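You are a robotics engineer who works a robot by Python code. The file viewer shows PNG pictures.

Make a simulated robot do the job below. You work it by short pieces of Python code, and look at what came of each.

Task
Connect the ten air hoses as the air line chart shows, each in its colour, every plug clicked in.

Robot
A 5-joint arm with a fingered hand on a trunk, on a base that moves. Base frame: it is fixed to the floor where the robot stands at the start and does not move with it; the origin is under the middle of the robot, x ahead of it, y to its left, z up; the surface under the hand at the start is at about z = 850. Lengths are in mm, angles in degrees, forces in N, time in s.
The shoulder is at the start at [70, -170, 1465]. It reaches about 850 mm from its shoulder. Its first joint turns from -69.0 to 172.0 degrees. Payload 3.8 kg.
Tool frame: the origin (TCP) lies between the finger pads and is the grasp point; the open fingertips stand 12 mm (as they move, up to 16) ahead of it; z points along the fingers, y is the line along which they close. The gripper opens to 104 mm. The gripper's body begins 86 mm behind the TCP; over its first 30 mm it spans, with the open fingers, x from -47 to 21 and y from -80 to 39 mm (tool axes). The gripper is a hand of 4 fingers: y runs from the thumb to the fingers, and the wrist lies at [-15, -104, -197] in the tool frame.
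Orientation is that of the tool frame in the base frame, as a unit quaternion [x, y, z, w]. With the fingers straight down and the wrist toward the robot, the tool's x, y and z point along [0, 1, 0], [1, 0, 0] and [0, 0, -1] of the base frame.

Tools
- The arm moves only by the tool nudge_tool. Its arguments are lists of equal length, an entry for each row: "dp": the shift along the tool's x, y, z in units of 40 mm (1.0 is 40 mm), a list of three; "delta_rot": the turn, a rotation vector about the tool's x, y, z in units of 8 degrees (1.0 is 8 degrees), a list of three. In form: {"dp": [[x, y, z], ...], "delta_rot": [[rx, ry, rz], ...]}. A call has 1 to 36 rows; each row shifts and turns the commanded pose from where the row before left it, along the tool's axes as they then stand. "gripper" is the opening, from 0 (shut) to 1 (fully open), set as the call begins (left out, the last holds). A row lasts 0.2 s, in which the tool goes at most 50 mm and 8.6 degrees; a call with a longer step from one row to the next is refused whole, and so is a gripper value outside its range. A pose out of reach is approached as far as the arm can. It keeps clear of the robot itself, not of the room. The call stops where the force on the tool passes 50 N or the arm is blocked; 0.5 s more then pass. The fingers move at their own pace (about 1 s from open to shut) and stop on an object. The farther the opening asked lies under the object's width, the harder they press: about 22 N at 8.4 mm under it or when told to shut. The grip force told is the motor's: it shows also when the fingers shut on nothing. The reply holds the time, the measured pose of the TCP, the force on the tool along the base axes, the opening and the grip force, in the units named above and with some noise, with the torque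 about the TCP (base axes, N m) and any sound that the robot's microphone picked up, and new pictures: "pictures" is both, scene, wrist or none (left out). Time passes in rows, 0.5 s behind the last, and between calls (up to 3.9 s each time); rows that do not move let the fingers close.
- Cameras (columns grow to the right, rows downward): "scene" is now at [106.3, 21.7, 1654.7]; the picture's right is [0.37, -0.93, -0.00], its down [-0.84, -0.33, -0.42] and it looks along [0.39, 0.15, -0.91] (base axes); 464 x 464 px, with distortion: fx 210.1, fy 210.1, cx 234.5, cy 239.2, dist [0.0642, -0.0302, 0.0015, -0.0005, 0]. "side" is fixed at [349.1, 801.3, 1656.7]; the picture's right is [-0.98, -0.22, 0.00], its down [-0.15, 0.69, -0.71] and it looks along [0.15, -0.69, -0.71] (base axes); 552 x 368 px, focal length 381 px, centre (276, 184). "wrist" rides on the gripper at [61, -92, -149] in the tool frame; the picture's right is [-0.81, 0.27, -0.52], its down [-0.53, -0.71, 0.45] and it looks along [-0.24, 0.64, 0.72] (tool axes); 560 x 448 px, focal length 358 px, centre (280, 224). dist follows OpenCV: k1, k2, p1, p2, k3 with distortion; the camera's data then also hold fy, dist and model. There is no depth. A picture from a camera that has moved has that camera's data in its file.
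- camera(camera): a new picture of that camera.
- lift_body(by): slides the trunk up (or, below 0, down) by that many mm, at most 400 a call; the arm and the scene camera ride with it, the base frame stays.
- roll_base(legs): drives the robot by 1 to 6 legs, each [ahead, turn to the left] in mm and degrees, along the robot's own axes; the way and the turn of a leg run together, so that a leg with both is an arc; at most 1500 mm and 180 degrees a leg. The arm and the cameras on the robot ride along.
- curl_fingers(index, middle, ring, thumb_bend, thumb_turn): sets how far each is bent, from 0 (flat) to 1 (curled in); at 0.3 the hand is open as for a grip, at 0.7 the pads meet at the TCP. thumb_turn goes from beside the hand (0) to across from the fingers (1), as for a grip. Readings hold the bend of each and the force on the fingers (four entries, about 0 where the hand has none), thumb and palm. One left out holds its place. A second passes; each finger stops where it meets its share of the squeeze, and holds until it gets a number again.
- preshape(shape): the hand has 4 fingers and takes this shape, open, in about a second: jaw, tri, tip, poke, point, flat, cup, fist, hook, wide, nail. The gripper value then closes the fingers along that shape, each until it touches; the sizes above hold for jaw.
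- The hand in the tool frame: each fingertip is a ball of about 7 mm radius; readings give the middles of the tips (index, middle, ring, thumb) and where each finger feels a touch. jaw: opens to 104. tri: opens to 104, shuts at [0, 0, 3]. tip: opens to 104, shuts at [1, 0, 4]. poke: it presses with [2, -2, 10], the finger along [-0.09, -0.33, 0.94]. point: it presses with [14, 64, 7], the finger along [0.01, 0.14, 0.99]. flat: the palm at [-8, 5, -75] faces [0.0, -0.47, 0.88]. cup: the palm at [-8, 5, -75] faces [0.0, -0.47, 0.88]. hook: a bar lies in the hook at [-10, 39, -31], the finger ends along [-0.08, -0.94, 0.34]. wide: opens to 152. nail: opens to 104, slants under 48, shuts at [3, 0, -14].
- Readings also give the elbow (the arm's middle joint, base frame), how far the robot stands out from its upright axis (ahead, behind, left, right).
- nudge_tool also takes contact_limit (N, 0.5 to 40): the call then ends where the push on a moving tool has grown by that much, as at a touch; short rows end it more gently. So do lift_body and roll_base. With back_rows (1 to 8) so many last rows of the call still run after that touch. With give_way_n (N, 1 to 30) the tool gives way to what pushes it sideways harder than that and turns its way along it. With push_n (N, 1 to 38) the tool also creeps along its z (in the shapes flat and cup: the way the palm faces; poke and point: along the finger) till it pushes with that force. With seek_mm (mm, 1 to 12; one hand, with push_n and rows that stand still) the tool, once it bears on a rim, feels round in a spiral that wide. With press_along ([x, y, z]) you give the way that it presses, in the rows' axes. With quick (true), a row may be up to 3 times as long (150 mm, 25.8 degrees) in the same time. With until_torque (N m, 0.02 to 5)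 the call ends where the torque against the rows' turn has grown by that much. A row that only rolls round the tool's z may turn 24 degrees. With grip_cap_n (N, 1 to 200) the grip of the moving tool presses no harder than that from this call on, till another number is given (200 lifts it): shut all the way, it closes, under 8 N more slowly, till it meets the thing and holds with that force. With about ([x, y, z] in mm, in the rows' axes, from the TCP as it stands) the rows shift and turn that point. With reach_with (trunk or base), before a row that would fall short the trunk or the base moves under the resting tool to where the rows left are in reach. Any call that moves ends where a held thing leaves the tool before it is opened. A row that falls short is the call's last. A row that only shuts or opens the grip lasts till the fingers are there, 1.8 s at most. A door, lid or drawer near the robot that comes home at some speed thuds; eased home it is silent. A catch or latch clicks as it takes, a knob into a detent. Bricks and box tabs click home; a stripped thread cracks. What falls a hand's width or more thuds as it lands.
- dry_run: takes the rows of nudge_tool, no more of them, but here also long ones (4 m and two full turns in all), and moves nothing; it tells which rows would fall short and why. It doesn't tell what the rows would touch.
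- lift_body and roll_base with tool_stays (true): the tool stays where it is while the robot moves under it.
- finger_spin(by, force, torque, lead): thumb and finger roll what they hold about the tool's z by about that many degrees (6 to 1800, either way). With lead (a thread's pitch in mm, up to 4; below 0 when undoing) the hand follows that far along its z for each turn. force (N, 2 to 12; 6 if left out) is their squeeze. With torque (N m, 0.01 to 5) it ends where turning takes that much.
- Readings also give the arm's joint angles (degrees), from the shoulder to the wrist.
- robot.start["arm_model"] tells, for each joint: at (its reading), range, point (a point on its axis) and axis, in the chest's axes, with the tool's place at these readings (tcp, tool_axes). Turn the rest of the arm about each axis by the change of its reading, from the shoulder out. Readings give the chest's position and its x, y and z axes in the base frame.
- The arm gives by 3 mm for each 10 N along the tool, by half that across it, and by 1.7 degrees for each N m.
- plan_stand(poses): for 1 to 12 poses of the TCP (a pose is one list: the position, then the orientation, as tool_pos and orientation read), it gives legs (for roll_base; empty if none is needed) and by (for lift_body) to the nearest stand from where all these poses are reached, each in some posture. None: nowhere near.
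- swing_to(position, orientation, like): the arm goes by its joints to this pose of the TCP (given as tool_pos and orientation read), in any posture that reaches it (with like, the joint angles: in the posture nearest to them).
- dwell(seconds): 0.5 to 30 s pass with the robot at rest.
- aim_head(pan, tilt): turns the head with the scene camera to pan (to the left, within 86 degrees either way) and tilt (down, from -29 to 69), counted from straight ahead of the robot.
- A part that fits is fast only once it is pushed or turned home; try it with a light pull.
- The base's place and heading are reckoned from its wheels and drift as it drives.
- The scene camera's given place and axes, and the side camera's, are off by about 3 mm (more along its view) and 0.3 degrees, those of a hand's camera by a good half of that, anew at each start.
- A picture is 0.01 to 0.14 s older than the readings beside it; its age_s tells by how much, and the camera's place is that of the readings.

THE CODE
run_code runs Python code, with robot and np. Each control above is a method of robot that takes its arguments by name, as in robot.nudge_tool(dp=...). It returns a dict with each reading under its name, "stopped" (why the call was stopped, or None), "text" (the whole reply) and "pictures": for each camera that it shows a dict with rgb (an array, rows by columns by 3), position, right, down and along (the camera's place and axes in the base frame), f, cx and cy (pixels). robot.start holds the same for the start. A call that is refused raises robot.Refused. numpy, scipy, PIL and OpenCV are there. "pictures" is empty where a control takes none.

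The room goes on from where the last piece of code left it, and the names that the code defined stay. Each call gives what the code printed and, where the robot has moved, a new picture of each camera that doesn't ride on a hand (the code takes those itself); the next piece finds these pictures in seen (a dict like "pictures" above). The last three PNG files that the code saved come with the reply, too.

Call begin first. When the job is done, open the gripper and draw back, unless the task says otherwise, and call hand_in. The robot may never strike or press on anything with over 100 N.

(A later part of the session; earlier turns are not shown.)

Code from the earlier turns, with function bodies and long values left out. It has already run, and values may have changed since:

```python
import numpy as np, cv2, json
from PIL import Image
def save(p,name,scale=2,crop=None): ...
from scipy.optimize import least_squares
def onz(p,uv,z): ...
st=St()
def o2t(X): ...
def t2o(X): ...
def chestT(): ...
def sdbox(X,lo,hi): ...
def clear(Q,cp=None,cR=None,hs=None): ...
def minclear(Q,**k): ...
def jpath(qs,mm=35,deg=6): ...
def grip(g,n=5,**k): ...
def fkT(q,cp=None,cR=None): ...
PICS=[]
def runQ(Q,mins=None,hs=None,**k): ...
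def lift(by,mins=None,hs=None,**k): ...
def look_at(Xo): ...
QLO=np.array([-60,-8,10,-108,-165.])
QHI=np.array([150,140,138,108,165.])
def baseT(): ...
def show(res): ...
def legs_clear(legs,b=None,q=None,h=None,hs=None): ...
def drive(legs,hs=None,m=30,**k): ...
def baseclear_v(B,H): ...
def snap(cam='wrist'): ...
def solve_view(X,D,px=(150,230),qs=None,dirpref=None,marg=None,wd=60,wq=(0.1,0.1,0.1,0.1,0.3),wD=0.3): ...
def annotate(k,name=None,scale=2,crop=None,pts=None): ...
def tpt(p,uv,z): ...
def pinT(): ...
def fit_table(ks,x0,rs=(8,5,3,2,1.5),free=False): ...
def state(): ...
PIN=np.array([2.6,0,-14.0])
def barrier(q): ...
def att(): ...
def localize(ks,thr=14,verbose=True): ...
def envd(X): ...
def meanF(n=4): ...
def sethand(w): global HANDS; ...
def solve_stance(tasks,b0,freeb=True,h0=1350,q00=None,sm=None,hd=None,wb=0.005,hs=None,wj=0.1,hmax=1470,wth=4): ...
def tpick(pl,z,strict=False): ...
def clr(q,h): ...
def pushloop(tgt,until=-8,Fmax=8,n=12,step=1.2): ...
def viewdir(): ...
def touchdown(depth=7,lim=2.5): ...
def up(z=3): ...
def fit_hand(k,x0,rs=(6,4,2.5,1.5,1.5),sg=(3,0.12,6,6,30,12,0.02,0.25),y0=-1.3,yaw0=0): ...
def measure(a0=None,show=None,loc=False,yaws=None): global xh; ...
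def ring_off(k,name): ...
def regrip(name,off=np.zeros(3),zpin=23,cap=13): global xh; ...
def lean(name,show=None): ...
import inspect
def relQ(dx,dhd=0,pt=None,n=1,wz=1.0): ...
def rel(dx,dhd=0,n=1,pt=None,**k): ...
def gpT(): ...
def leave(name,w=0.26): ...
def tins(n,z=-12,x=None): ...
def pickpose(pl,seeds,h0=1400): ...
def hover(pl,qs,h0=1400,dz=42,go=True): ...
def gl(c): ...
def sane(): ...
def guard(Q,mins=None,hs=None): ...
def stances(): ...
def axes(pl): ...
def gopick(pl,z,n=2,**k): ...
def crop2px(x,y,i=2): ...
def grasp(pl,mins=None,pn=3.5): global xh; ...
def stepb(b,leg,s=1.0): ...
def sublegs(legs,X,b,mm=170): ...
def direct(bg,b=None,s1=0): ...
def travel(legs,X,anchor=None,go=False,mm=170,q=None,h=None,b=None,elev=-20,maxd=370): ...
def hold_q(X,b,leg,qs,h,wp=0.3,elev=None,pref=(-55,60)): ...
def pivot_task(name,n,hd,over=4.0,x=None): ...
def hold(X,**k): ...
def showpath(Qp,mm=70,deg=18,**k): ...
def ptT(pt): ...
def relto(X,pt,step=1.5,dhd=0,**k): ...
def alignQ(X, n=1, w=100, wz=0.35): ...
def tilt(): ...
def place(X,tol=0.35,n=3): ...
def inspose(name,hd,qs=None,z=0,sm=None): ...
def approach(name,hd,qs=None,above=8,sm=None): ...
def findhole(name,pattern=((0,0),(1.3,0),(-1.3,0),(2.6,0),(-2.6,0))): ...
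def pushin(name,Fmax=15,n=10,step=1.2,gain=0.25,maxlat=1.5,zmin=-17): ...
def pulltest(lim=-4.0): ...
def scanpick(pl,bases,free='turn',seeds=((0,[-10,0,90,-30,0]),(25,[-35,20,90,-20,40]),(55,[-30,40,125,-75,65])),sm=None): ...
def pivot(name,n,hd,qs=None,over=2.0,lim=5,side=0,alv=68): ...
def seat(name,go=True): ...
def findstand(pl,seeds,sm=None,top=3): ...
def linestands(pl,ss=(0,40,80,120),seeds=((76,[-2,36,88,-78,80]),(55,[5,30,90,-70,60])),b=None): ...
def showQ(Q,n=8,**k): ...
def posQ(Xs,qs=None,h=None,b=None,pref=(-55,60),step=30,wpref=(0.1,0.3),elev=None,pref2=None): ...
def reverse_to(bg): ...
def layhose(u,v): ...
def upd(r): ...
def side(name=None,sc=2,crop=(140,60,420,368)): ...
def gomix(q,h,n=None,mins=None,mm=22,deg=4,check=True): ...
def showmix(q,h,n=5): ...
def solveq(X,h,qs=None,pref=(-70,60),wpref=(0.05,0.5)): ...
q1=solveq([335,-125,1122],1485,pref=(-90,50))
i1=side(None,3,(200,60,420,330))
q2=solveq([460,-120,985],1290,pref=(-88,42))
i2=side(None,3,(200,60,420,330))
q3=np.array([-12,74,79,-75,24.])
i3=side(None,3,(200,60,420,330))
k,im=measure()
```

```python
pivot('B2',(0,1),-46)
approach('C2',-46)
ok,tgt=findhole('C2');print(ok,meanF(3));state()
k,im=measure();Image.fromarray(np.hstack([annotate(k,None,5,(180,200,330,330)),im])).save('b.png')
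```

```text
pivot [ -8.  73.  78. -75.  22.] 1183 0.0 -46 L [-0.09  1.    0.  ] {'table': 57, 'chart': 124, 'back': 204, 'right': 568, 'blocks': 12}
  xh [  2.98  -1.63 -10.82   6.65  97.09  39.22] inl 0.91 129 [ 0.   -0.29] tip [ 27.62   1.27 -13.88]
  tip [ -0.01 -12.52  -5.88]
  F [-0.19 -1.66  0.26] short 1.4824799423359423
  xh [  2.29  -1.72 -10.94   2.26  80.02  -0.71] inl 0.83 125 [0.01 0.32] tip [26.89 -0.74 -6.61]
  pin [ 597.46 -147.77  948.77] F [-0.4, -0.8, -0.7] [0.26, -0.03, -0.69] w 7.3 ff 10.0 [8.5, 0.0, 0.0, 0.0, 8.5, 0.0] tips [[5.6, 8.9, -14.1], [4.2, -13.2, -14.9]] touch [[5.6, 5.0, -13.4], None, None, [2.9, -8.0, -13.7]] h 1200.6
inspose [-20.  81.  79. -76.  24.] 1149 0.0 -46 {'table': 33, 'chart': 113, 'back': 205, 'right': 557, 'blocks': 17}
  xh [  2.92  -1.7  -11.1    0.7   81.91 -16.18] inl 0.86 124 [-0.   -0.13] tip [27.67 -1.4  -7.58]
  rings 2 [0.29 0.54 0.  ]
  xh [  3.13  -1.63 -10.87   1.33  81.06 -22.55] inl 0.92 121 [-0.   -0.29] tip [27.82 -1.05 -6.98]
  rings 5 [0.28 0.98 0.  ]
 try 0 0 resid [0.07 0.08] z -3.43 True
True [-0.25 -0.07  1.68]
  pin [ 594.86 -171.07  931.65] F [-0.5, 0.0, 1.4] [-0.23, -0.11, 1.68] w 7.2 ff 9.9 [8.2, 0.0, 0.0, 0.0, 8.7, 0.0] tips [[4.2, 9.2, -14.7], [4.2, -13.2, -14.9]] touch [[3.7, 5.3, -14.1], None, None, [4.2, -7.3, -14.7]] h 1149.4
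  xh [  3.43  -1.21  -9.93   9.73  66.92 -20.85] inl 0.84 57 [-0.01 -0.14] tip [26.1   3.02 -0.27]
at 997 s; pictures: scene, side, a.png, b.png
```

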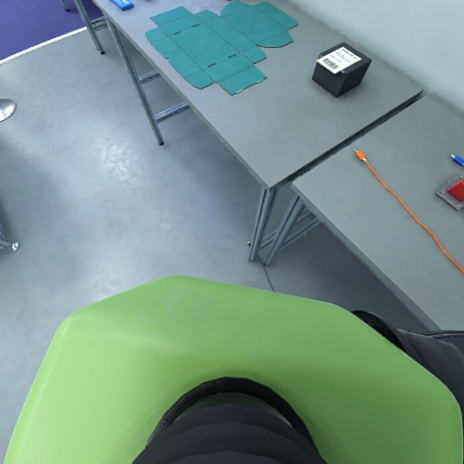

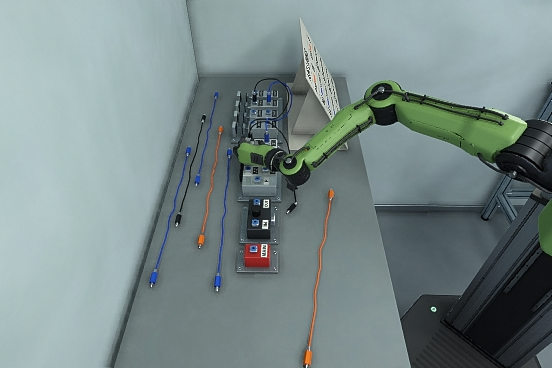

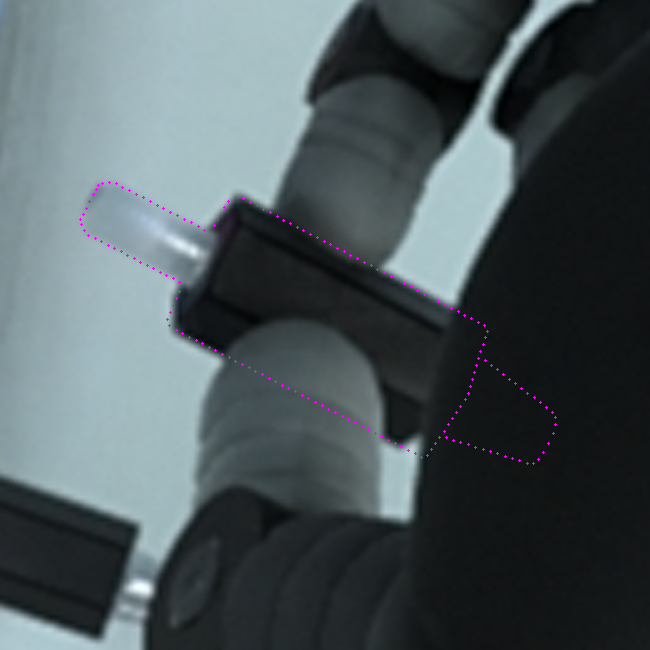

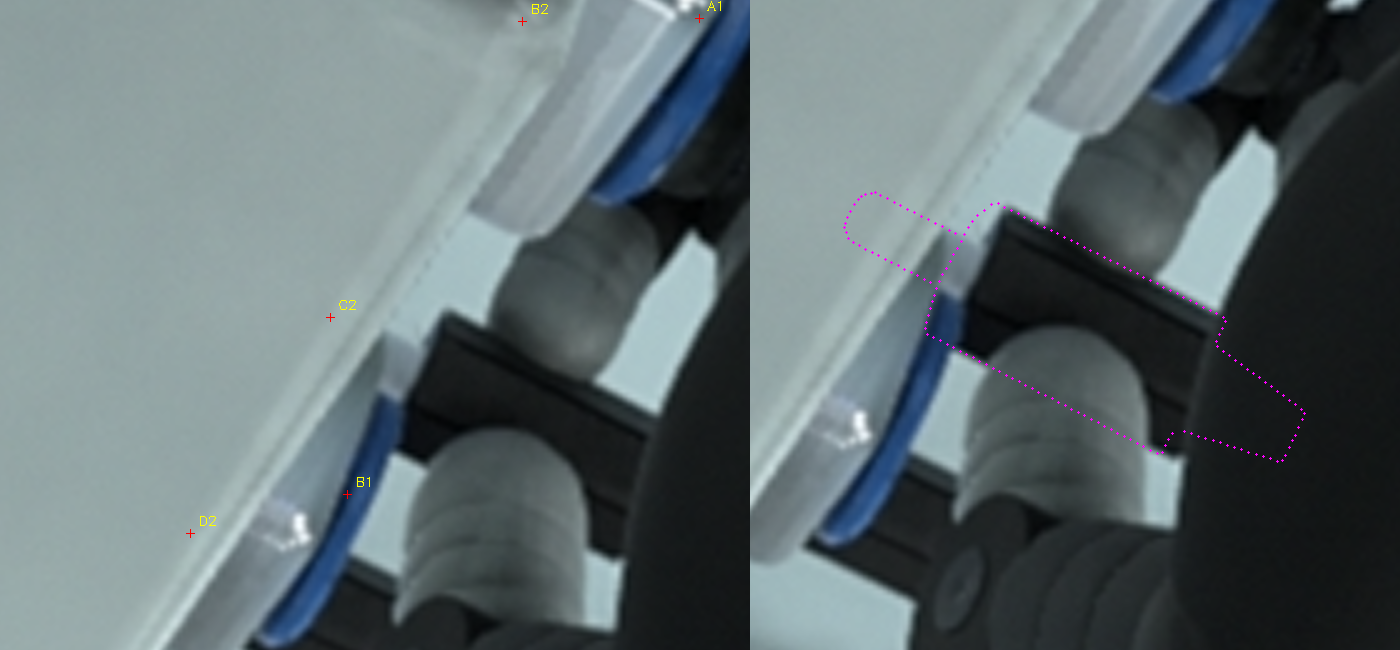

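```python
xh=np.array([3.13,-1.63,-10.87,1.33,81.06,-22.55]);print(clr(st.q,st.cp[2]-11))
seat('C2')
```

```text
{'table': 13, 'chart': 114, 'back': 209, 'right': 557, 'blocks': 1}
   [-1.82  0.14 -3.23] [ 0.4  -0.17  2.72] [11.7, 11.8] 6.5 [2.5, 5.8, -13.6] [3.9, -8.5, -13.2] 
   [-1.94  0.47 -5.01] [ 0.5  -0.37  4.36] [12.0, 11.9] 6.7 [3.5, 4.6, -12.3] [4.4, -8.1, -13.7] 
   [-1.17  0.93 -5.89] [ 3.72 -0.2   3.42] [13.7, 10.4] 6.6 [7.3, 4.6, -11.5] [4.7, -8.5, -11.6] 
   [-0.67  1.11 -6.61] [ 2.48 -0.31  4.8 ] [13.4, 11.3] 6.6 [7.4, 4.8, -12.0] [4.3, -7.3, -12.0] 
   [ 1.86  0.73 -5.8 ] [ 0.91 -0.83  7.22] [12.6, 12.4] 6.6 [6.7, 5.0, -11.9] [5.1, -8.0, -11.9] 
   [ 1.01  1.35 -6.9 ] [-1.4  -1.16  6.26] [13.4, 15.6] 5.8 [2.3, 4.2, -12.6] [4.0, -8.7, -13.3] 
   [ 0.54  1.21 -7.52] [-0.83 -0.38  7.65] [14.0, 15.1] 5.8 [2.4, 3.9, -12.7] [4.3, -8.0, -13.0] 
   [ 0.11  1.48 -8.98] [ 0.05 -1.07  9.34] [14.3, 15.0] 5.8 [1.4, 4.5, -11.8] [4.1, -8.3, -13.0] 
   [ 0.09  1.55 -9.78] [ 0.67 -1.01 10.74] [14.4, 14.8] 5.7 [1.4, 4.8, -11.9] [4.0, -8.2, -13.5] 
   [  0.44   1.56 -10.09] [ 0.12 -0.4  11.62] [14.5, 14.9] 5.7 [2.3, 5.2, -11.6] [4.3, -8.1, -12.9] 
   [  0.36   2.68 -13.62] [-0.1  -0.04 10.11] [14.5, 14.6] 5.7 [2.9, 5.4, -12.0] [3.0, -9.1, -13.0] snap
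  pull [ 0.41  0.3  -4.29] rose 2.0 [15.3, 15.6] 6.5
  left [ 0.26  0.15 -0.13]
at 1026 s; pictures: scene, side, a.png, b.png
```

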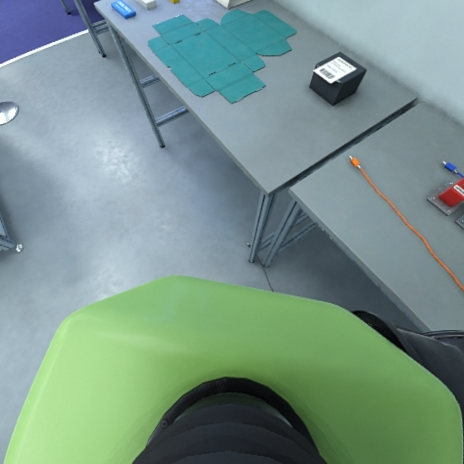

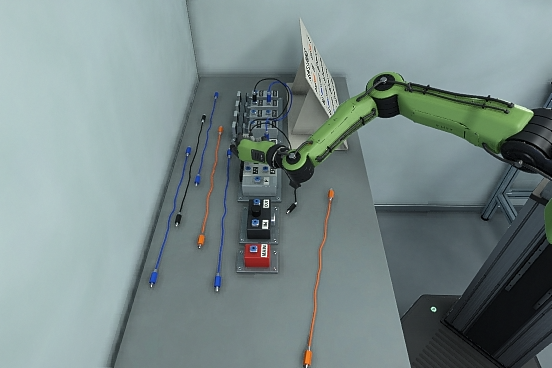

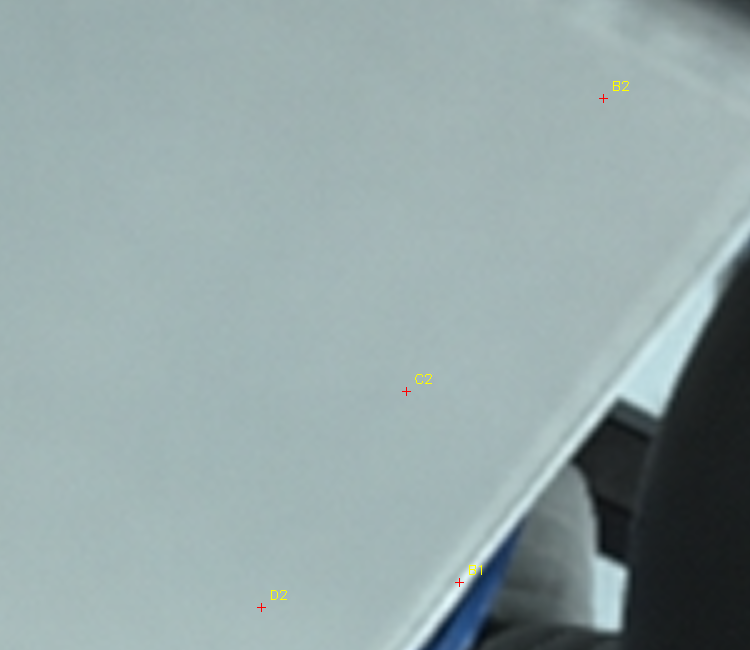

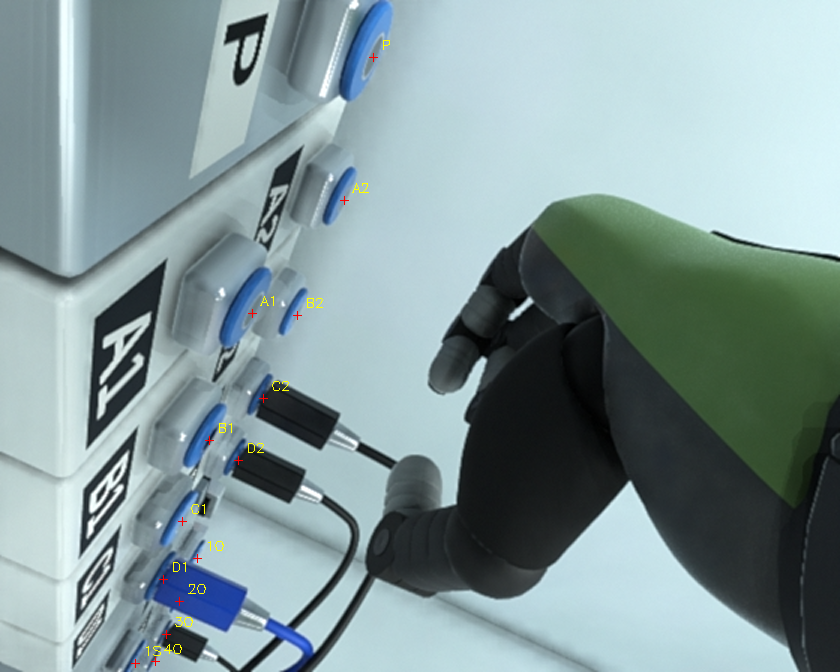

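```python
lift(1485-st.cp[2]);print(att())
q,e,n=solve_view([230,330,0],1150,px=(150,230),qs=[-20,20,100,-90,30],dirpref=[0.3,0.1,-1],wd=30,wD=0.05);print(q,e,n,minclear(q));showpath([st.q,q],150,30)
```

```text
{'pin': [592.6, -143.8, 1272.0], 'elev': -71, 'azim': -83, 'hd': -42}
[-38.64  11.25 127.02 -72.89  28.91] [ 0.19  0.06 -0.63] [ 0.15  0.1  -0.98] {'table': 125, 'chart': 420, 'back': 660, 'right': 618, 'blocks': 340}
[-24.  84.  85. -78.  28.] [ 593. -144. 1272.] -42 [367, 198, 207, 560, 306]
[-26.  77.  89. -77.  28.] [ 554. -128. 1194.] -41 [317, 139, 247, 551, 241]
[-27.  70.  93. -77.  29.] [ 508. -107. 1125.] -40 [262, 119, 294, 546, 190]
[-29.  62.  97. -76.  29.] [ 456.  -81. 1066.] -39 [202, 140, 346, 543, 149]
[-30.  55. 102. -76.  29.] [ 401.  -50. 1018.] -37 [154, 170, 399, 544, 128]
[-31.  48. 106. -75.  29.] [346. -15. 982.] -35 [117, 207, 449, 548, 141]
[-33.  40. 110. -75.  29.] [291.  22. 958.] -31 [92, 248, 499, 555, 174]
[-34.  33. 114. -74.  29.] [240.  62. 944.] -24 [78, 290, 546, 566, 220]
[-36.  26. 119. -74.  29.] [193. 102. 940.] -14 [77, 333, 590, 580, 263]
[-37.  19. 123. -73.  29.] [151. 141. 946.] 2 [97, 377, 628, 598, 304]
[-39.  11. 127. -73.  29.] [117. 179. 959.] 21 [125, 420, 660, 618, 340]
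at 1030 s; pictures: scene, side
```

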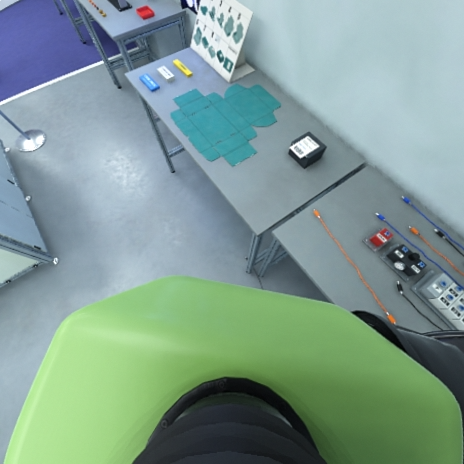

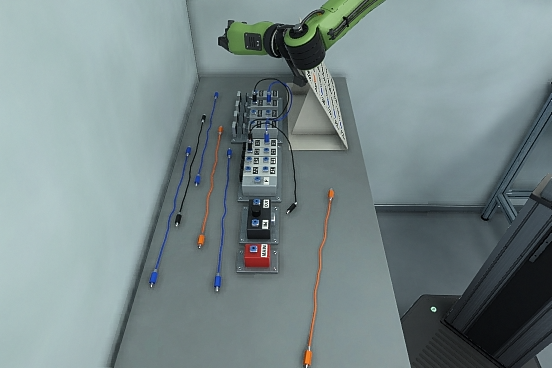

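```python
runQ(jpath([st.q,q],35,6),mins={'table':50,'blocks':60,'chart':50});kf=snap();save(PICS[kf],'a.png',2)
```

```text
at 1035 s; pictures: scene, side, a.png
```

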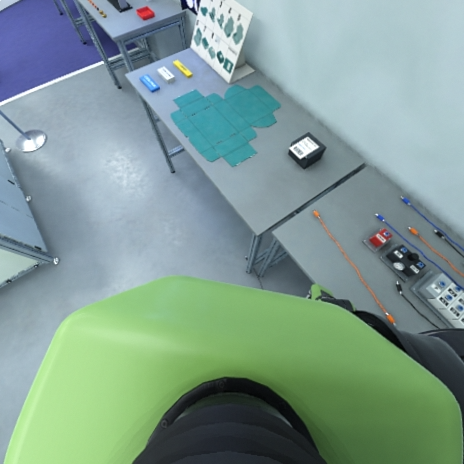

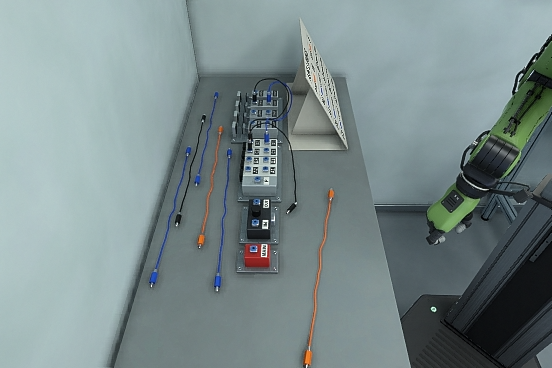

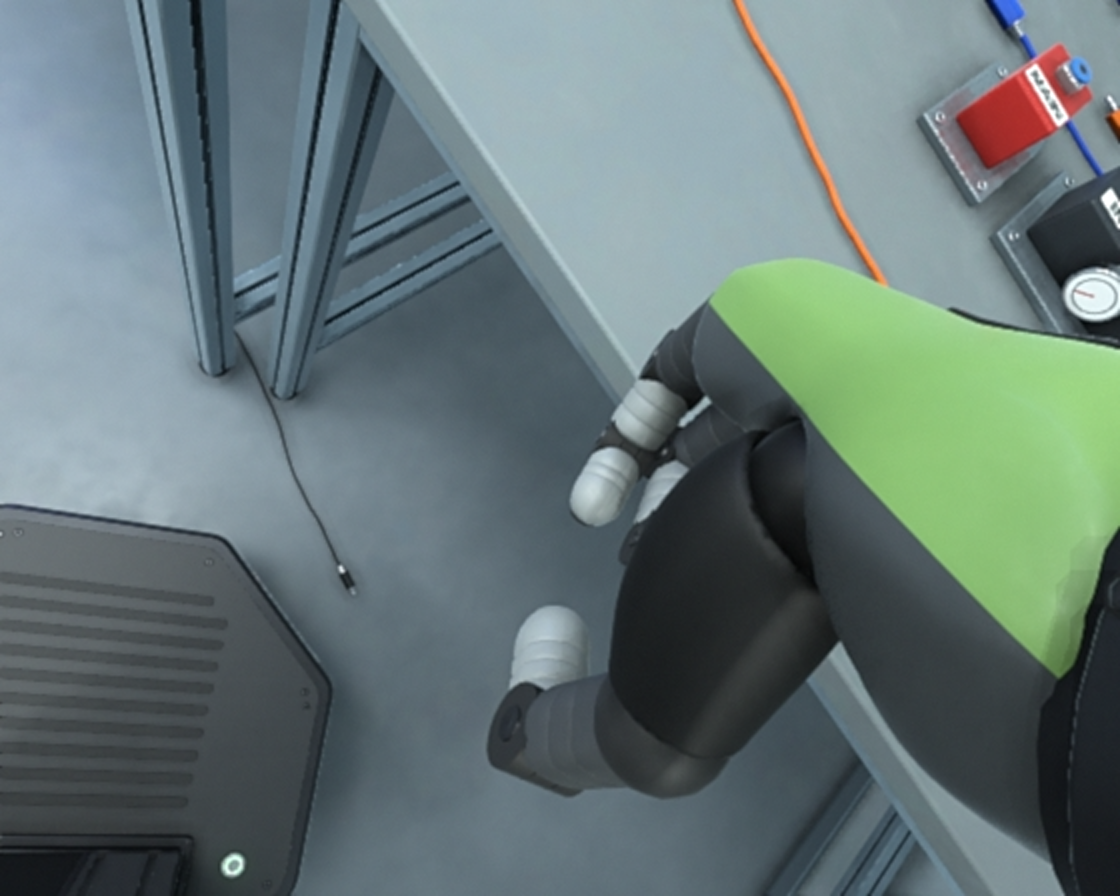

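```python
pF=PICS[kf];cF=tpt(pF,np.array([347,580])/2,6.3);aF=tpt(pF,np.array([355,595])/2,6.3);bF=tpt(pF,np.array([339,564])/2,6.3);print(cF,np.degrees(np.arctan2(*(aF-bF)[1::-1])))
for nm,uv in(('leg1',(217,372)),('leg2',(285,395))): print(nm,tpt(pF,np.array(uv)/2,0))
for uv in((220,538),(330,685)): print('base corner at z150/250',tpt(pF,np.array(uv)/2,150)[:2]-baseT()[:2],tpt(pF,np.array(uv)/2,250)[:2]-baseT()[:2])
_envT=envd;_bcT=baseclear_v;HMIN=1120
exec(inspect.getsource(solve_stance).replace('np.r_[QLO,1120]','np.r_[QLO,HMIN]'),globals())
def envF(X):
    # floor mode: frame shifted up by 850, so the floor is at z=850
    legs=np.min([np.linalg.norm(X[...,:2]-L,axis=-1)-32 for L in([283,430],[223,510],[283,-680])],0)
    obs=np.min([legs,sdbox(X,[237,-720,1620],[840,480,2000]),sdbox(X,[187,470,1620],[840,1700,1800]),sdbox(X,[223,400,850],[840,540,1100])],0)
    return {'table':X[...,2]-850,'chart':obs,'back':852-X[...,0],'right':X[...,1]+738,'blocks':obs}
def bcF(B,H):
    o=_bcT(B,np.full(len(B),1465.));o[:,3]=237-B[:,0]-330;return o
def floormode(on):
    global envd,baseclear_v,HMIN,HOFF
    if on==getattr(st,'floor',False): return
    st.floor=on;st.Tt=st.Tt+[0,0,850 if on else -850];envd=envF if on else _envT;baseclear_v=bcF if on else _bcT;HMIN=1402 if on else 1120;HOFF=850 if on else 0
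floormode(True);sethand(25)
plF=np.array([cF[0],cF[1],np.degrees(np.arctan2(*(bF-aF)[1::-1]))]);print(plF)
for b_ in([-300,60,44],[-340,25,44],[-380,200,10],[-360,150,25],[-400,250,0]):
    res=solve_stance([tpick(plF,857)],b_,False,1410,[[0,33,80,-62,64]],hmax=1460,sm={'table':-9});show(res);print('   dist',np.linalg.norm(plF[:2]-b_[:2]).round())
floormode(False)
```

```text
[178.82 150.77   6.3 ] -99.0175952965324
leg1 [207.96 507.78  -0.  ]
leg2 [266.98 429.81  -0.  ]
base corner at z150/250 [249.13 109.71] [247.1  102.13]
base corner at z150/250 [ 247.29 -115.93] [ 245.45 -100.2 ]
[178.82 150.77  80.98]
base [-300.   60.   44.] cost 841.5 [  0.11 460.   493.08 207.   385.  ]
    q [-16.  17. 103. -52.  49.] h 1402 err 21.6 hd 26 [-1, 237, 615, 556, 237]
   dist 487.0
base [-340.   25.   44.] cost 4029.1 [-52.3  425.   533.08 247.   385.  ]
    q [ -7.  15.  95. -53.  47.] h 1402 err 20.9 hd 26 [-1, 237, 615, 564, 237]
   dist 534.0
base [-380.  200.   10.] cost 63.4 [ 41.61 600.   646.27 287.   385.  ]
    q [ 10.  -0.  66. -39.  13.] h 1460 err 11.3 hd 10 [-2, 234, 617, 717, 234]
   dist 561.0
base [-360.  150.   25.] cost 310.3 [ 13.78 550.   593.71 267.   385.  ]
    q [ -2.   9.  92. -53.  30.] h 1402 err 13.1 hd 13 [-1, 239, 616, 667, 239]
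   dist 539.0
base [-400.  250.    0.] cost 40.0 [ 74.42 650.   687.   307.   385.  ]
    q [ 19.  -4.  54. -35.   5.] h 1460 err 8.9 hd 6 [-2, 227, 617, 752, 227]
   dist 587.0
at 1035 s; pictures: none, as the robot has not moved
```

```python
floormode(True)
for b_,qq in(([-300,250,30],[0,33,80,-62,64]),([-380,330,15],[5,25,70,-50,40]),([-330,200,45],[-25,45,85,-50,85]),([-300,330,35],[-25,45,85,-50,85])):
    res=solve_stance([tpick(plF,857)],b_,True,1450,[qq],hmax=1600,sm={'table':-9},wb=0.002);show(res);print('   dist',np.linalg.norm(plF[:2]-res[0][:2]).round())
floormode(False)
```

```text
base [-349.42  300.45   31.65] cost 0.0 [143.07 700.45 568.63 256.42 385.  ]
    q [-19.  33.  98. -54.  59.] h 1405 err 0.0 hd -9 [-1, 199, 617, 685, 199]
   dist 549.0
base [-380.57  332.02   15.26] cost 0.0 [156.48 732.02 635.54 287.57 385.  ]
    q [  2.  17.  77. -46.  29.] h 1442 err 0.0 hd -9 [-1, 199, 617, 786, 199]
   dist 588.0
base [-382.16  222.75   49.31] cost 0.0 [ 59.6  622.75 564.55 289.16 385.  ]
    q [-27.  42.  98. -57.  83.] h 1402 err 0.0 hd -9 [-1, 199, 617, 634, 199]
   dist 566.0
base [-327.37  348.06   31.72] cost 0.0 [195.33 748.06 546.43 234.37 385.  ]
    q [-26.  37.  95. -45.  64.] h 1426 err 0.0 hd -9 [-1, 199, 617, 702, 199]
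   dist 543.0
at 1035 s; pictures: none, as the robot has not moved
```

```python
pm=dict(robot.camera(camera='scene')['pictures']['scene']);print('machine foot',o2t(onz(pm,(56,262),0)))
bF=np.array([-380,332,15.]);lg=reverse_to(bF);print(lg,legs_clear(lg));drive(lg)
floormode(True);o=solve_stance([tpick(plF,857)],baseT(),False,1445,[[2,17,77,-46,29]],hmax=1600,sm={'table':-9})[1][0];print(o)
floormode(False);showpath([st.q,o['q']],150,30)
```

```text
machine foot [-976.02 1494.88    0.02]
[[0.0, -79.64886134814387], [-253.33123792985015, 0.0], [0.0, 50.92037445113655]] {'table': 125.2794609970191, 'chart': 287.61164728798343, 'back': 658.2729270408502, 'right': 555.8234056638333, 'blocks': 337.96050530445564, 'base': 148.21094843684847}
t 1042.9 stop None | T [-128.55  184.24  948.02] q [-38.6  11.  126.4 -72.2  28.8] h 1491.2 F [-0.2, 0.5, 0.0] w 26.9 ff 0.0 
   base [-374.87  335.79   14.53]
{'q': array([  2.04,  16.36,  76.77, -45.25,  27.92]), 'h': np.float64(1444.9097865214042), 'err': np.float64(1.7214806558282742e-11), 'hd': np.float64(-9.017595296533601), 'cl': {'table': -1, 'chart': 199, 'back': 617, 'right': 789, 'blocks': 199}}
[-39.  11. 126. -72.  29.] [-123.  185.  962.] -7 [321, 530, 909, 759, 570]
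[-33.  12. 119. -68.  29.] [-83. 182. 941.] -7 [277, 499, 871, 762, 527]
[-27.  13. 112. -65.  29.] [-41. 179. 924.] -7 [233, 470, 832, 765, 484]
[-21.  13. 105. -61.  28.] [  2. 174. 912.] -8 [189, 442, 790, 769, 440]
[-15.  14.  98. -57.  28.] [ 46. 169. 903.] -8 [147, 416, 747, 773, 396]
[-10.  15.  91. -53.  28.] [ 90. 162. 899.] -8 [109, 391, 704, 777, 353]
[ -4.  16.  84. -49.  28.] [134. 155. 899.] -9 [78, 370, 661, 782, 312]
[  2.  16.  77. -45.  28.] [177. 147. 903.] -9 [58, 351, 619, 786, 272]
at 1043 s; pictures: scene, side
```

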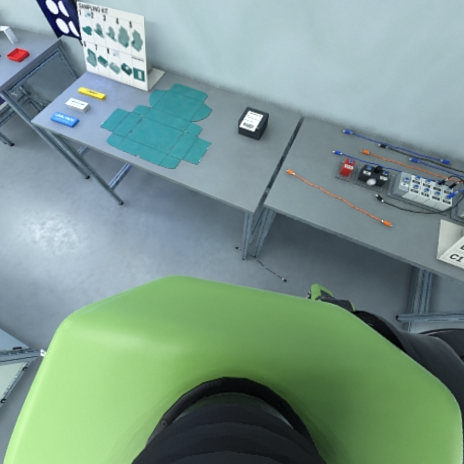

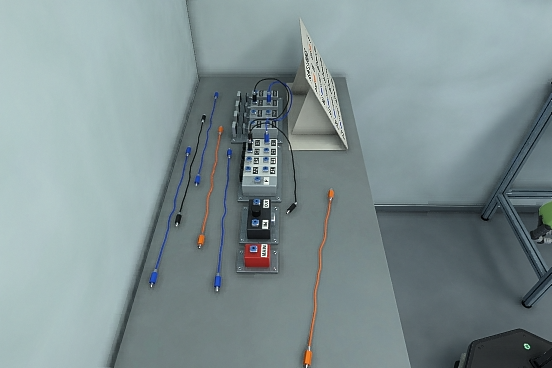

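```python
qFl=o['q'].copy();hFl=o['h']-850
runQ(jpath([st.q,[-15,14,98,-57,28]],35,6));floormode(True)
lift(900-st.cp[2],mins={'chart':60,'blocks':60});print(pinT(),st.cp[2])
runQ(jpath([st.q,qFl],30,6),mins={'chart':60,'blocks':60});lift(hFl+70-st.cp[2]);print(pinT(),st.cp[2]);grip(0.26,3)
k=snap();save(PICS[k],'a.png',2)
x,info,im=fit_table([k],[plF[0],plF[1],plF[2]-180],rs=(20,14,10,6,3,2,1.5));print(x,info['inl']);Image.fromarray(im).save('b.png')
```

```text
[  48.62  172.23 1160.51] 898.7
[174.52 149.19 927.2 ] 665.1
[179.86 146.08 -98.89 856.26  -0.    -1.17] 0.72
at 1060 s; pictures: scene, side, a.png, b.png
```

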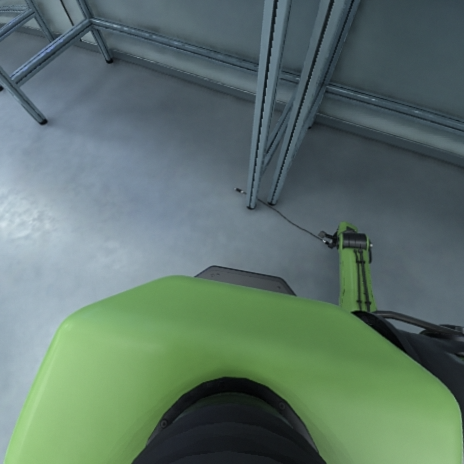

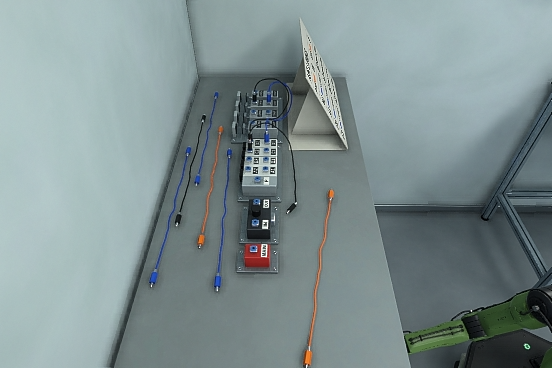

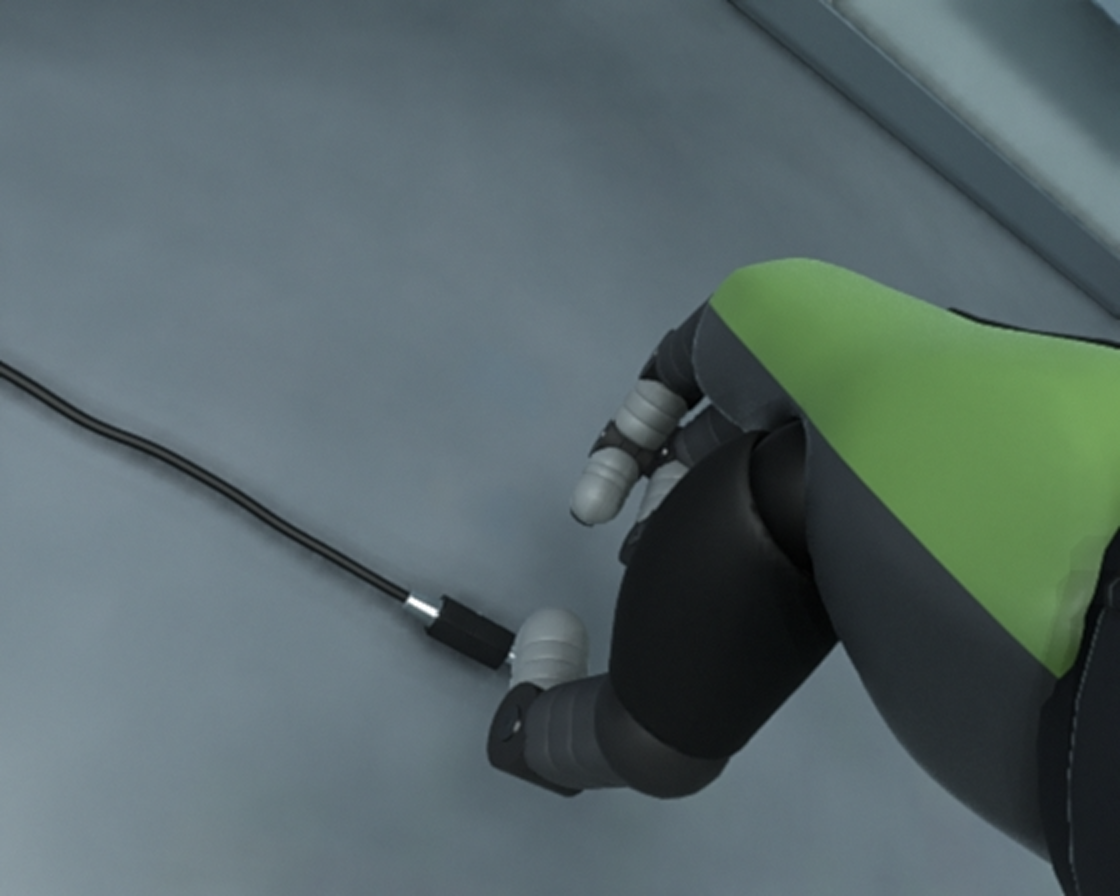

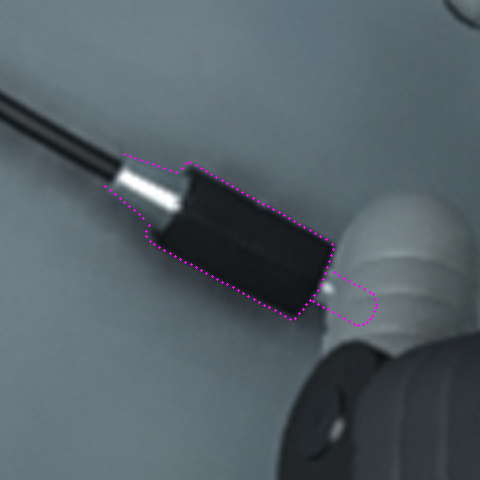

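```python
exec(inspect.getsource(grasp).replace('st.cp[2]-1130','st.cp[2]+HOFF-HMIN-5'),globals())
lift(-32);k=snap();x,info,im=fit_table([k],x[:3],rs=(8,5,3,2,1.5));print(x,info['inl'])
BACK=0.0;plF=np.array([x[0],x[1],x[2]+180]);im=grasp(plF);BACK=1.0;k=snap();save(PICS[k],'a.png',2)
```

```text
[178.1  142.52 -98.19 856.28  -0.01  -0.02] 0.91
err [ 0.36 -0.74 -0.15] {'al': 90.3, 'tilt': -0.1, 'yaw': -0.1}
  pin [180.04 142.78 857.36] F [-0.3, -0.4, 0.6] None w 27.0 ff 0.1 [0.9, 0.1, 0.1, 0.1, 0.0, 0.0] tips [[1.9, 21.2, -14.4], [1.8, -21.9, -15.1]] touch [[5.5, 15.8, -7.2], None, None, None] h 633.7
  pin [178.45 142.56 856.44] F [0.4, -0.5, 3.2] [-0.23, -0.04, 3.18] w 10.5 ff 5.0 [6.1, 0.1, 0.0, 0.0, 5.8, 0.1] tips [[3.3, 11.3, -13.4], [2.8, -14.0, -15.6]] touch [[4.3, 7.4, -13.1], None, None, [2.9, -9.4, -13.1]] h 633.7
   >> ["out of reach, approached as far as the arm can: row 4 (row 4: the arm would meet the robot's body; short by 3.0 mm and 0.0 degrees)"]
  pin [178.49 142.86 868.05] F [-0.2, 0.9, -0.6] [-0.05, -0.29, 0.06] w 8.5 ff 10.3 [9.0, 0.0, 0.0, 0.0, 8.0, 0.0] tips [[2.5, 10.2, -14.0], [2.1, -13.4, -14.4]] touch [[3.2, 5.0, -13.9], None, None, [2.4, -8.6, -12.9]] h 633.7
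[ 1.22 -1.2  -9.45  1.12 84.67 17.96] 0.83
at 1073 s; pictures: scene, side, a.png
```

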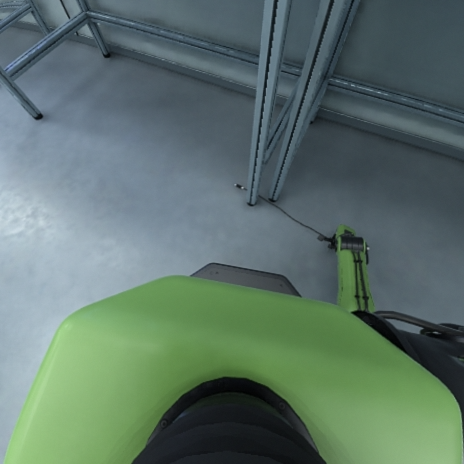

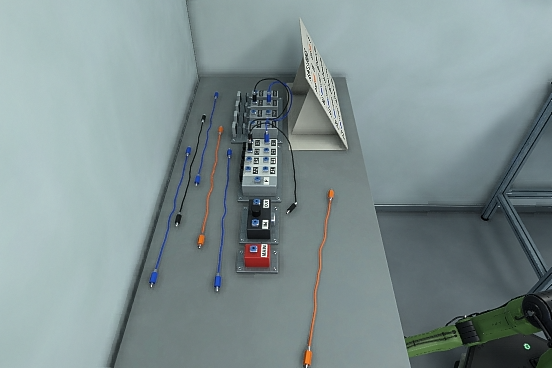

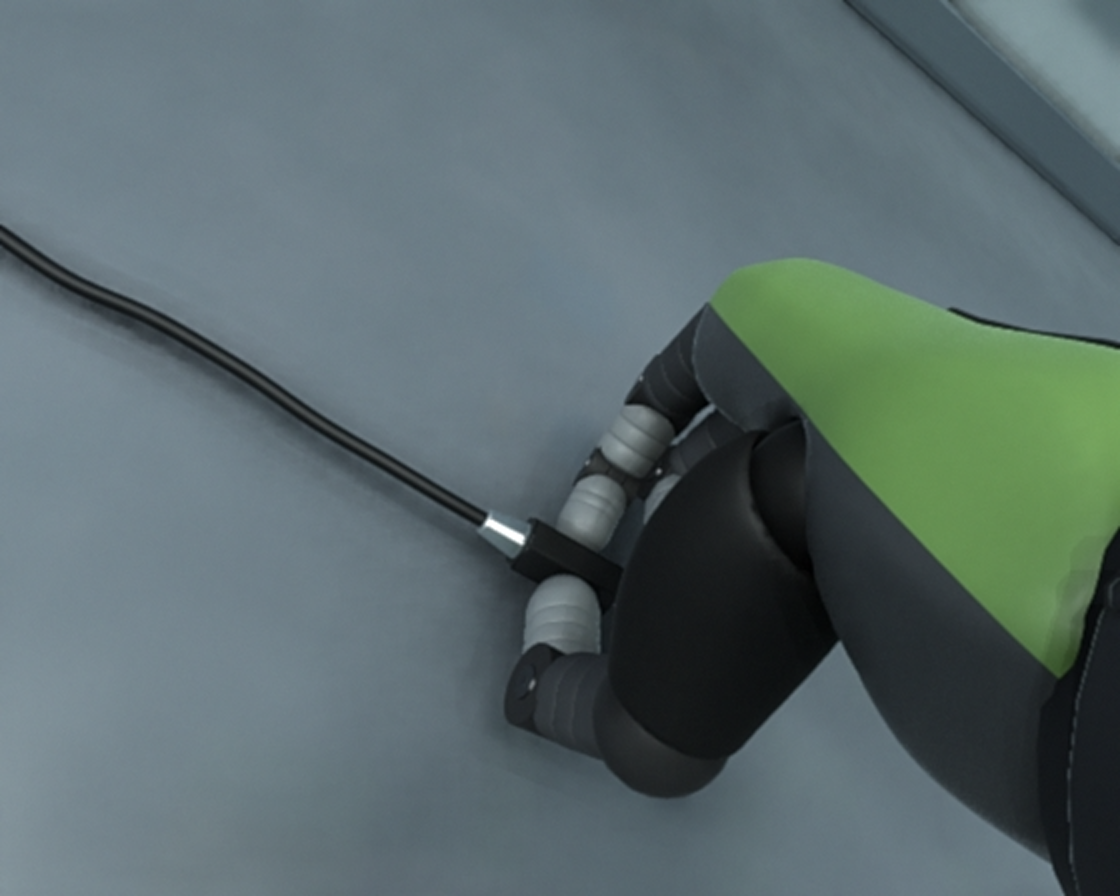

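```python
print(st.q);lift(180,contact_limit=4);print(st.r['stopped'],meanF(3))
lift(150,contact_limit=4);print(st.r['stopped'],meanF(3),pinT())
p1=look_at(t2o([220,430,850]));save(p1,'a.png',2.5);state()
```

```text
[  4.4  15.8  68.  -38.7  26.6]
None [ 0.24 -0.28  0.31]
None [ 0.09  0.29 -0.03] [ 178.6   142.83 1199.6 ]
  pin [ 178.6   142.85 1199.61] F [-0.6, -0.2, -0.5] None w 7.3 ff 10.0 [7.1, 0.1, 0.0, 0.0, 7.4, 0.0] tips [[4.8, 9.3, -14.3], [4.2, -15.1, -14.9]] touch [[4.2, 5.0, -12.2], None, None, [4.3, -9.0, -12.8]] h 963.9
at 1098 s; pictures: scene, side, a.png
```

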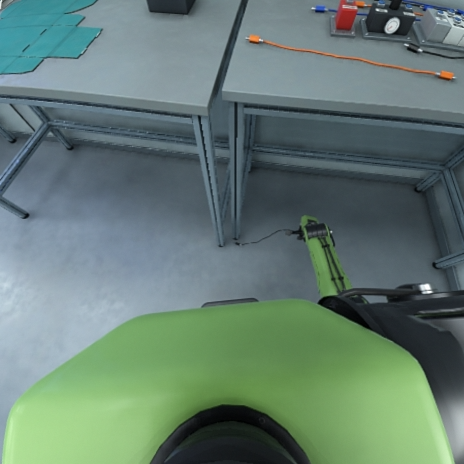

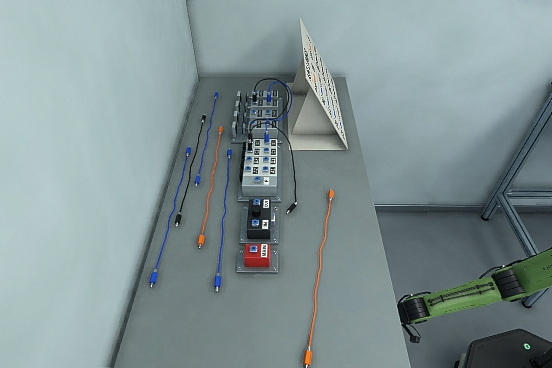

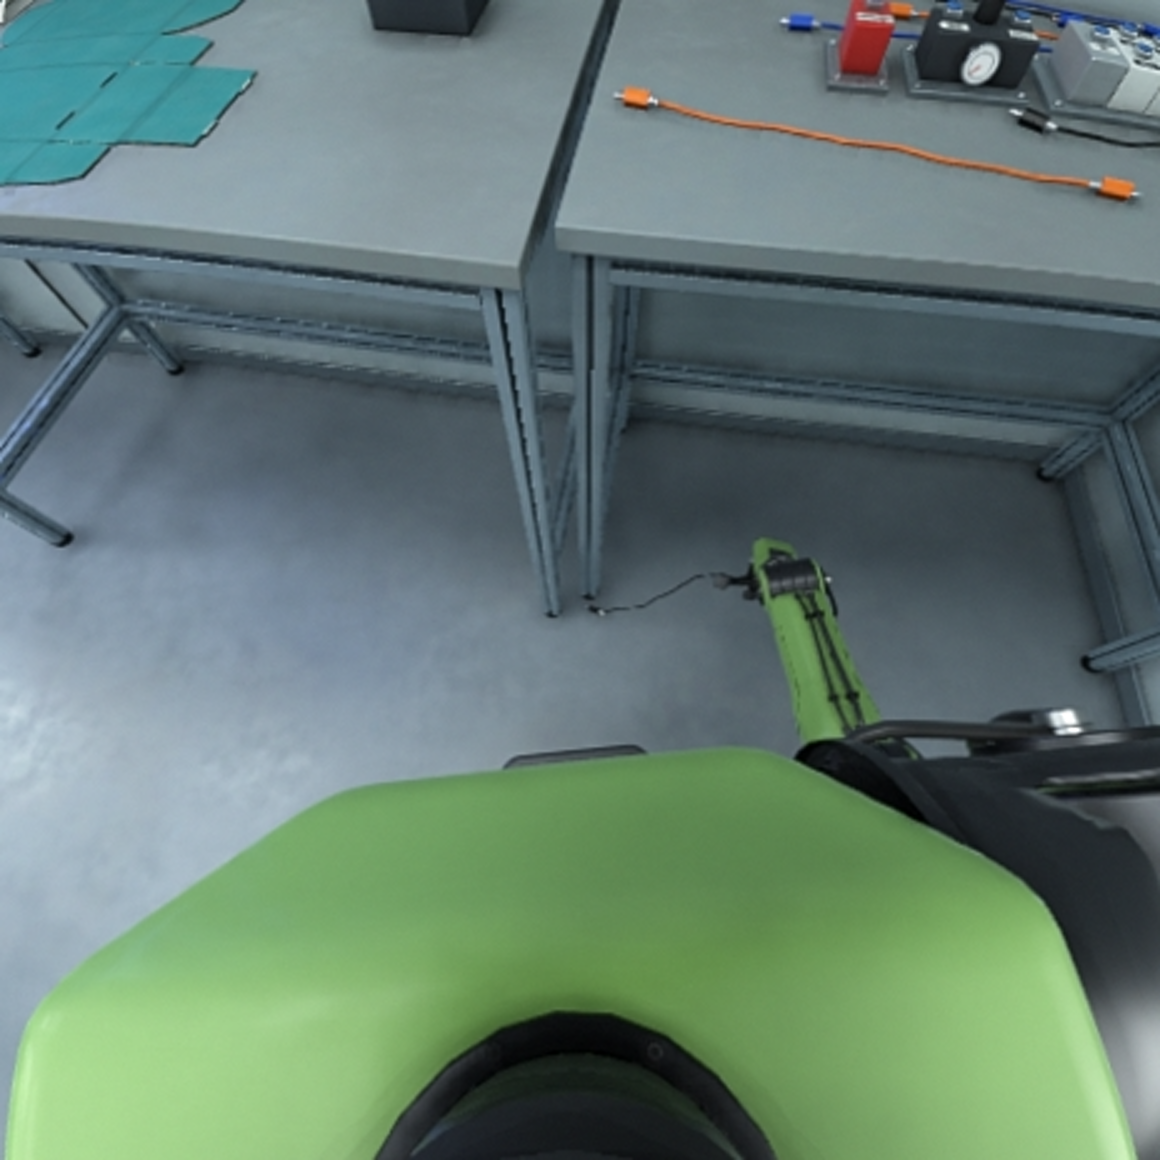

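```python
runQ(jpath([st.q,[-10,15,90,-52,27]],20,5),mins={'chart':40,'blocks':40});print(pinT())
lift(1485-st.cp[2],mins={'chart':60,'blocks':60});floormode(False);print(pinT(),st.cp[2]);state()
sethand(10);plA=np.array([312,-30,80.])
for qq,h0 in(([-20,40,70,-30,60],1400),([10,20,60,-30,30],1400)):
    show(solve_stance([tpick(plA,857)],baseT(),False,h0,[qq],hmax=1440,sm={'table':-9}))
Q=posQ([[110,200,1150],[170,270,1400],[380,330,1400]],pref=(-55,20),wpref=(0.1,0.02),elev=-10);showQ(Q,8)
```

```text
[  82.8   160.07 1215.24]
[ 84.46 158.84 885.15] 1485.2
  pin [ 84.46 158.84 885.15] F [0.2, -0.8, -0.7] None w 6.9 ff 10.3 [8.0, 0.1, 0.0, 0.0, 7.7, 0.0] tips [[4.8, 9.3, -14.3], [3.5, -12.0, -14.3]] touch [[4.5, 5.0, -8.8], None, None, [3.4, -8.3, -11.6]] h 1485.2
base [-374.87  335.79   14.53] cost 84.1 [162.34 735.79 631.43 790.31 385.  ]
    q [ 44.  27.  10. -23.  17.] h 1406 err 12.8 hd -31 [-1, 161, 488, 663, 135]
base [-374.87  335.79   14.53] cost 84.1 [162.34 735.79 631.43 790.31 385.  ]
    q [ 44.  27.  10. -23.  17.] h 1406 err 12.8 hd -31 [-1, 161, 488, 663, 135]
[-10.  15.  90. -52.  27.] [ 84. 159. 885.] stem [ 0.1  1.  -0. ] hd -9 [110, 389, 713, 778, 361]
[-17.  20. 114. -53.  20.] [  96.  177. 1003.] stem [-0.1  1.  -0.1] hd 1 [193, 438, 708, 743, 391]
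[-21.  26. 127. -50.  20.] [ 104.  191. 1091.] stem [-0.2  1.  -0.1] hd 8 [265, 475, 708, 707, 438]
[-25.  51. 130. -18.  36.] [ 124.  216. 1205.] stem [-0.5  0.8 -0.2] hd 32 [356, 525, 704, 598, 493]
[-14.  60. 130.  -7.  48.] [ 150.  247. 1317.] stem [-0.7  0.7 -0.2] hd 43 [447, 531, 681, 581, 543]
[  2.  29. 128. -10.  23.] [ 196.  277. 1400.] stem [-0.4  0.9 -0.1] hd 29 [466, 560, 646, 721, 570]
[ 21.   9. 123. -43.  -1.] [ 275.  300. 1400.] stem [-0.2  1.  -0.2] hd 13 [425, 590, 564, 855, 542]
[ 41.   4.  98. -52.  -7.] [ 380.  330. 1400.] stem [-0.2  1.  -0.2] hd 12 [420, 589, 453, 860, 503]
at 1108 s; pictures: scene, side
```

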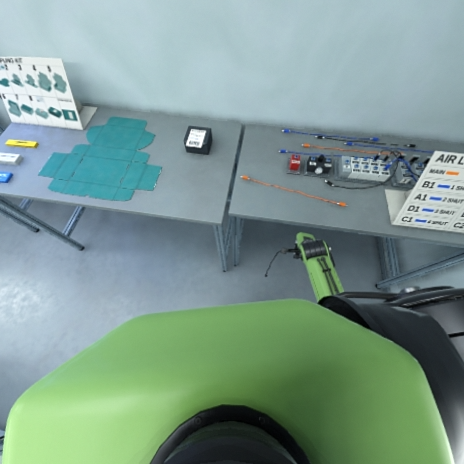

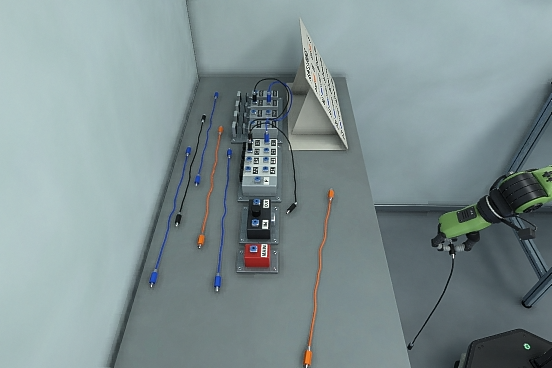

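```python
k=snap();Image.fromarray(annotate(k,None,5,(200,220,350,350))).save('a.png');state()
for s_ in(110,160):
    b_=stepb(baseT(),[s_,0]);show(solve_stance([tpick(plA,857)],b_,False,1400,[[10,25,60,-30,30]],hmax=1440,sm={'table':-9}))
    show(solve_stance([tpick(plA,857)],b_,'turn',1400,[[10,25,60,-30,30]],hmax=1440,sm={'table':-9}))
```

```text
pin [ 84.79 159.34 886.18] F [0.1, 0.1, -0.2] [0.34, 0.12, -0.52] w 6.9 ff 10.4 [8.0, 0.0, 0.1, 0.1, 7.7, 0.0] tips [[4.8, 9.3, -14.3], [3.5, -12.0, -14.3]] touch [[4.8, 5.1, -8.7], None, None, [3.9, -7.8, -10.6]] h 1485.2
base [-268.39  363.39   14.53] cost 140.2 [157.8  763.39 524.94 739.35 385.  ]
    q [ 10.  31.  55. -39.  32.] h 1440 err 16.7 hd -37 [-2, 165, 488, 666, 134]
base [-268.39  363.39  -28.51] cost 5.6 [157.8  763.39 444.44 741.63 385.  ]
    q [ 48.  -8.  73. -84. -13.] h 1125 err 3.2 hd -15 [-2, 154, 488, 656, 134]
base [-219.99  375.93   14.53] cost 156.2 [107.83 775.93 476.54 719.24 385.  ]
    q [ -2.  34.  66. -41.  38.] h 1440 err 17.7 hd -37 [-2, 166, 488, 667, 134]
base [-219.99  375.93  -30.77] cost 10.4 [107.83 775.93 391.12 717.57 385.  ]
    q [ 43.  -8.  84. -91. -15.] h 1120 err 4.4 hd -18 [-2, 154, 488, 656, 134]
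at 1109 s; pictures: scene, side, a.png
```

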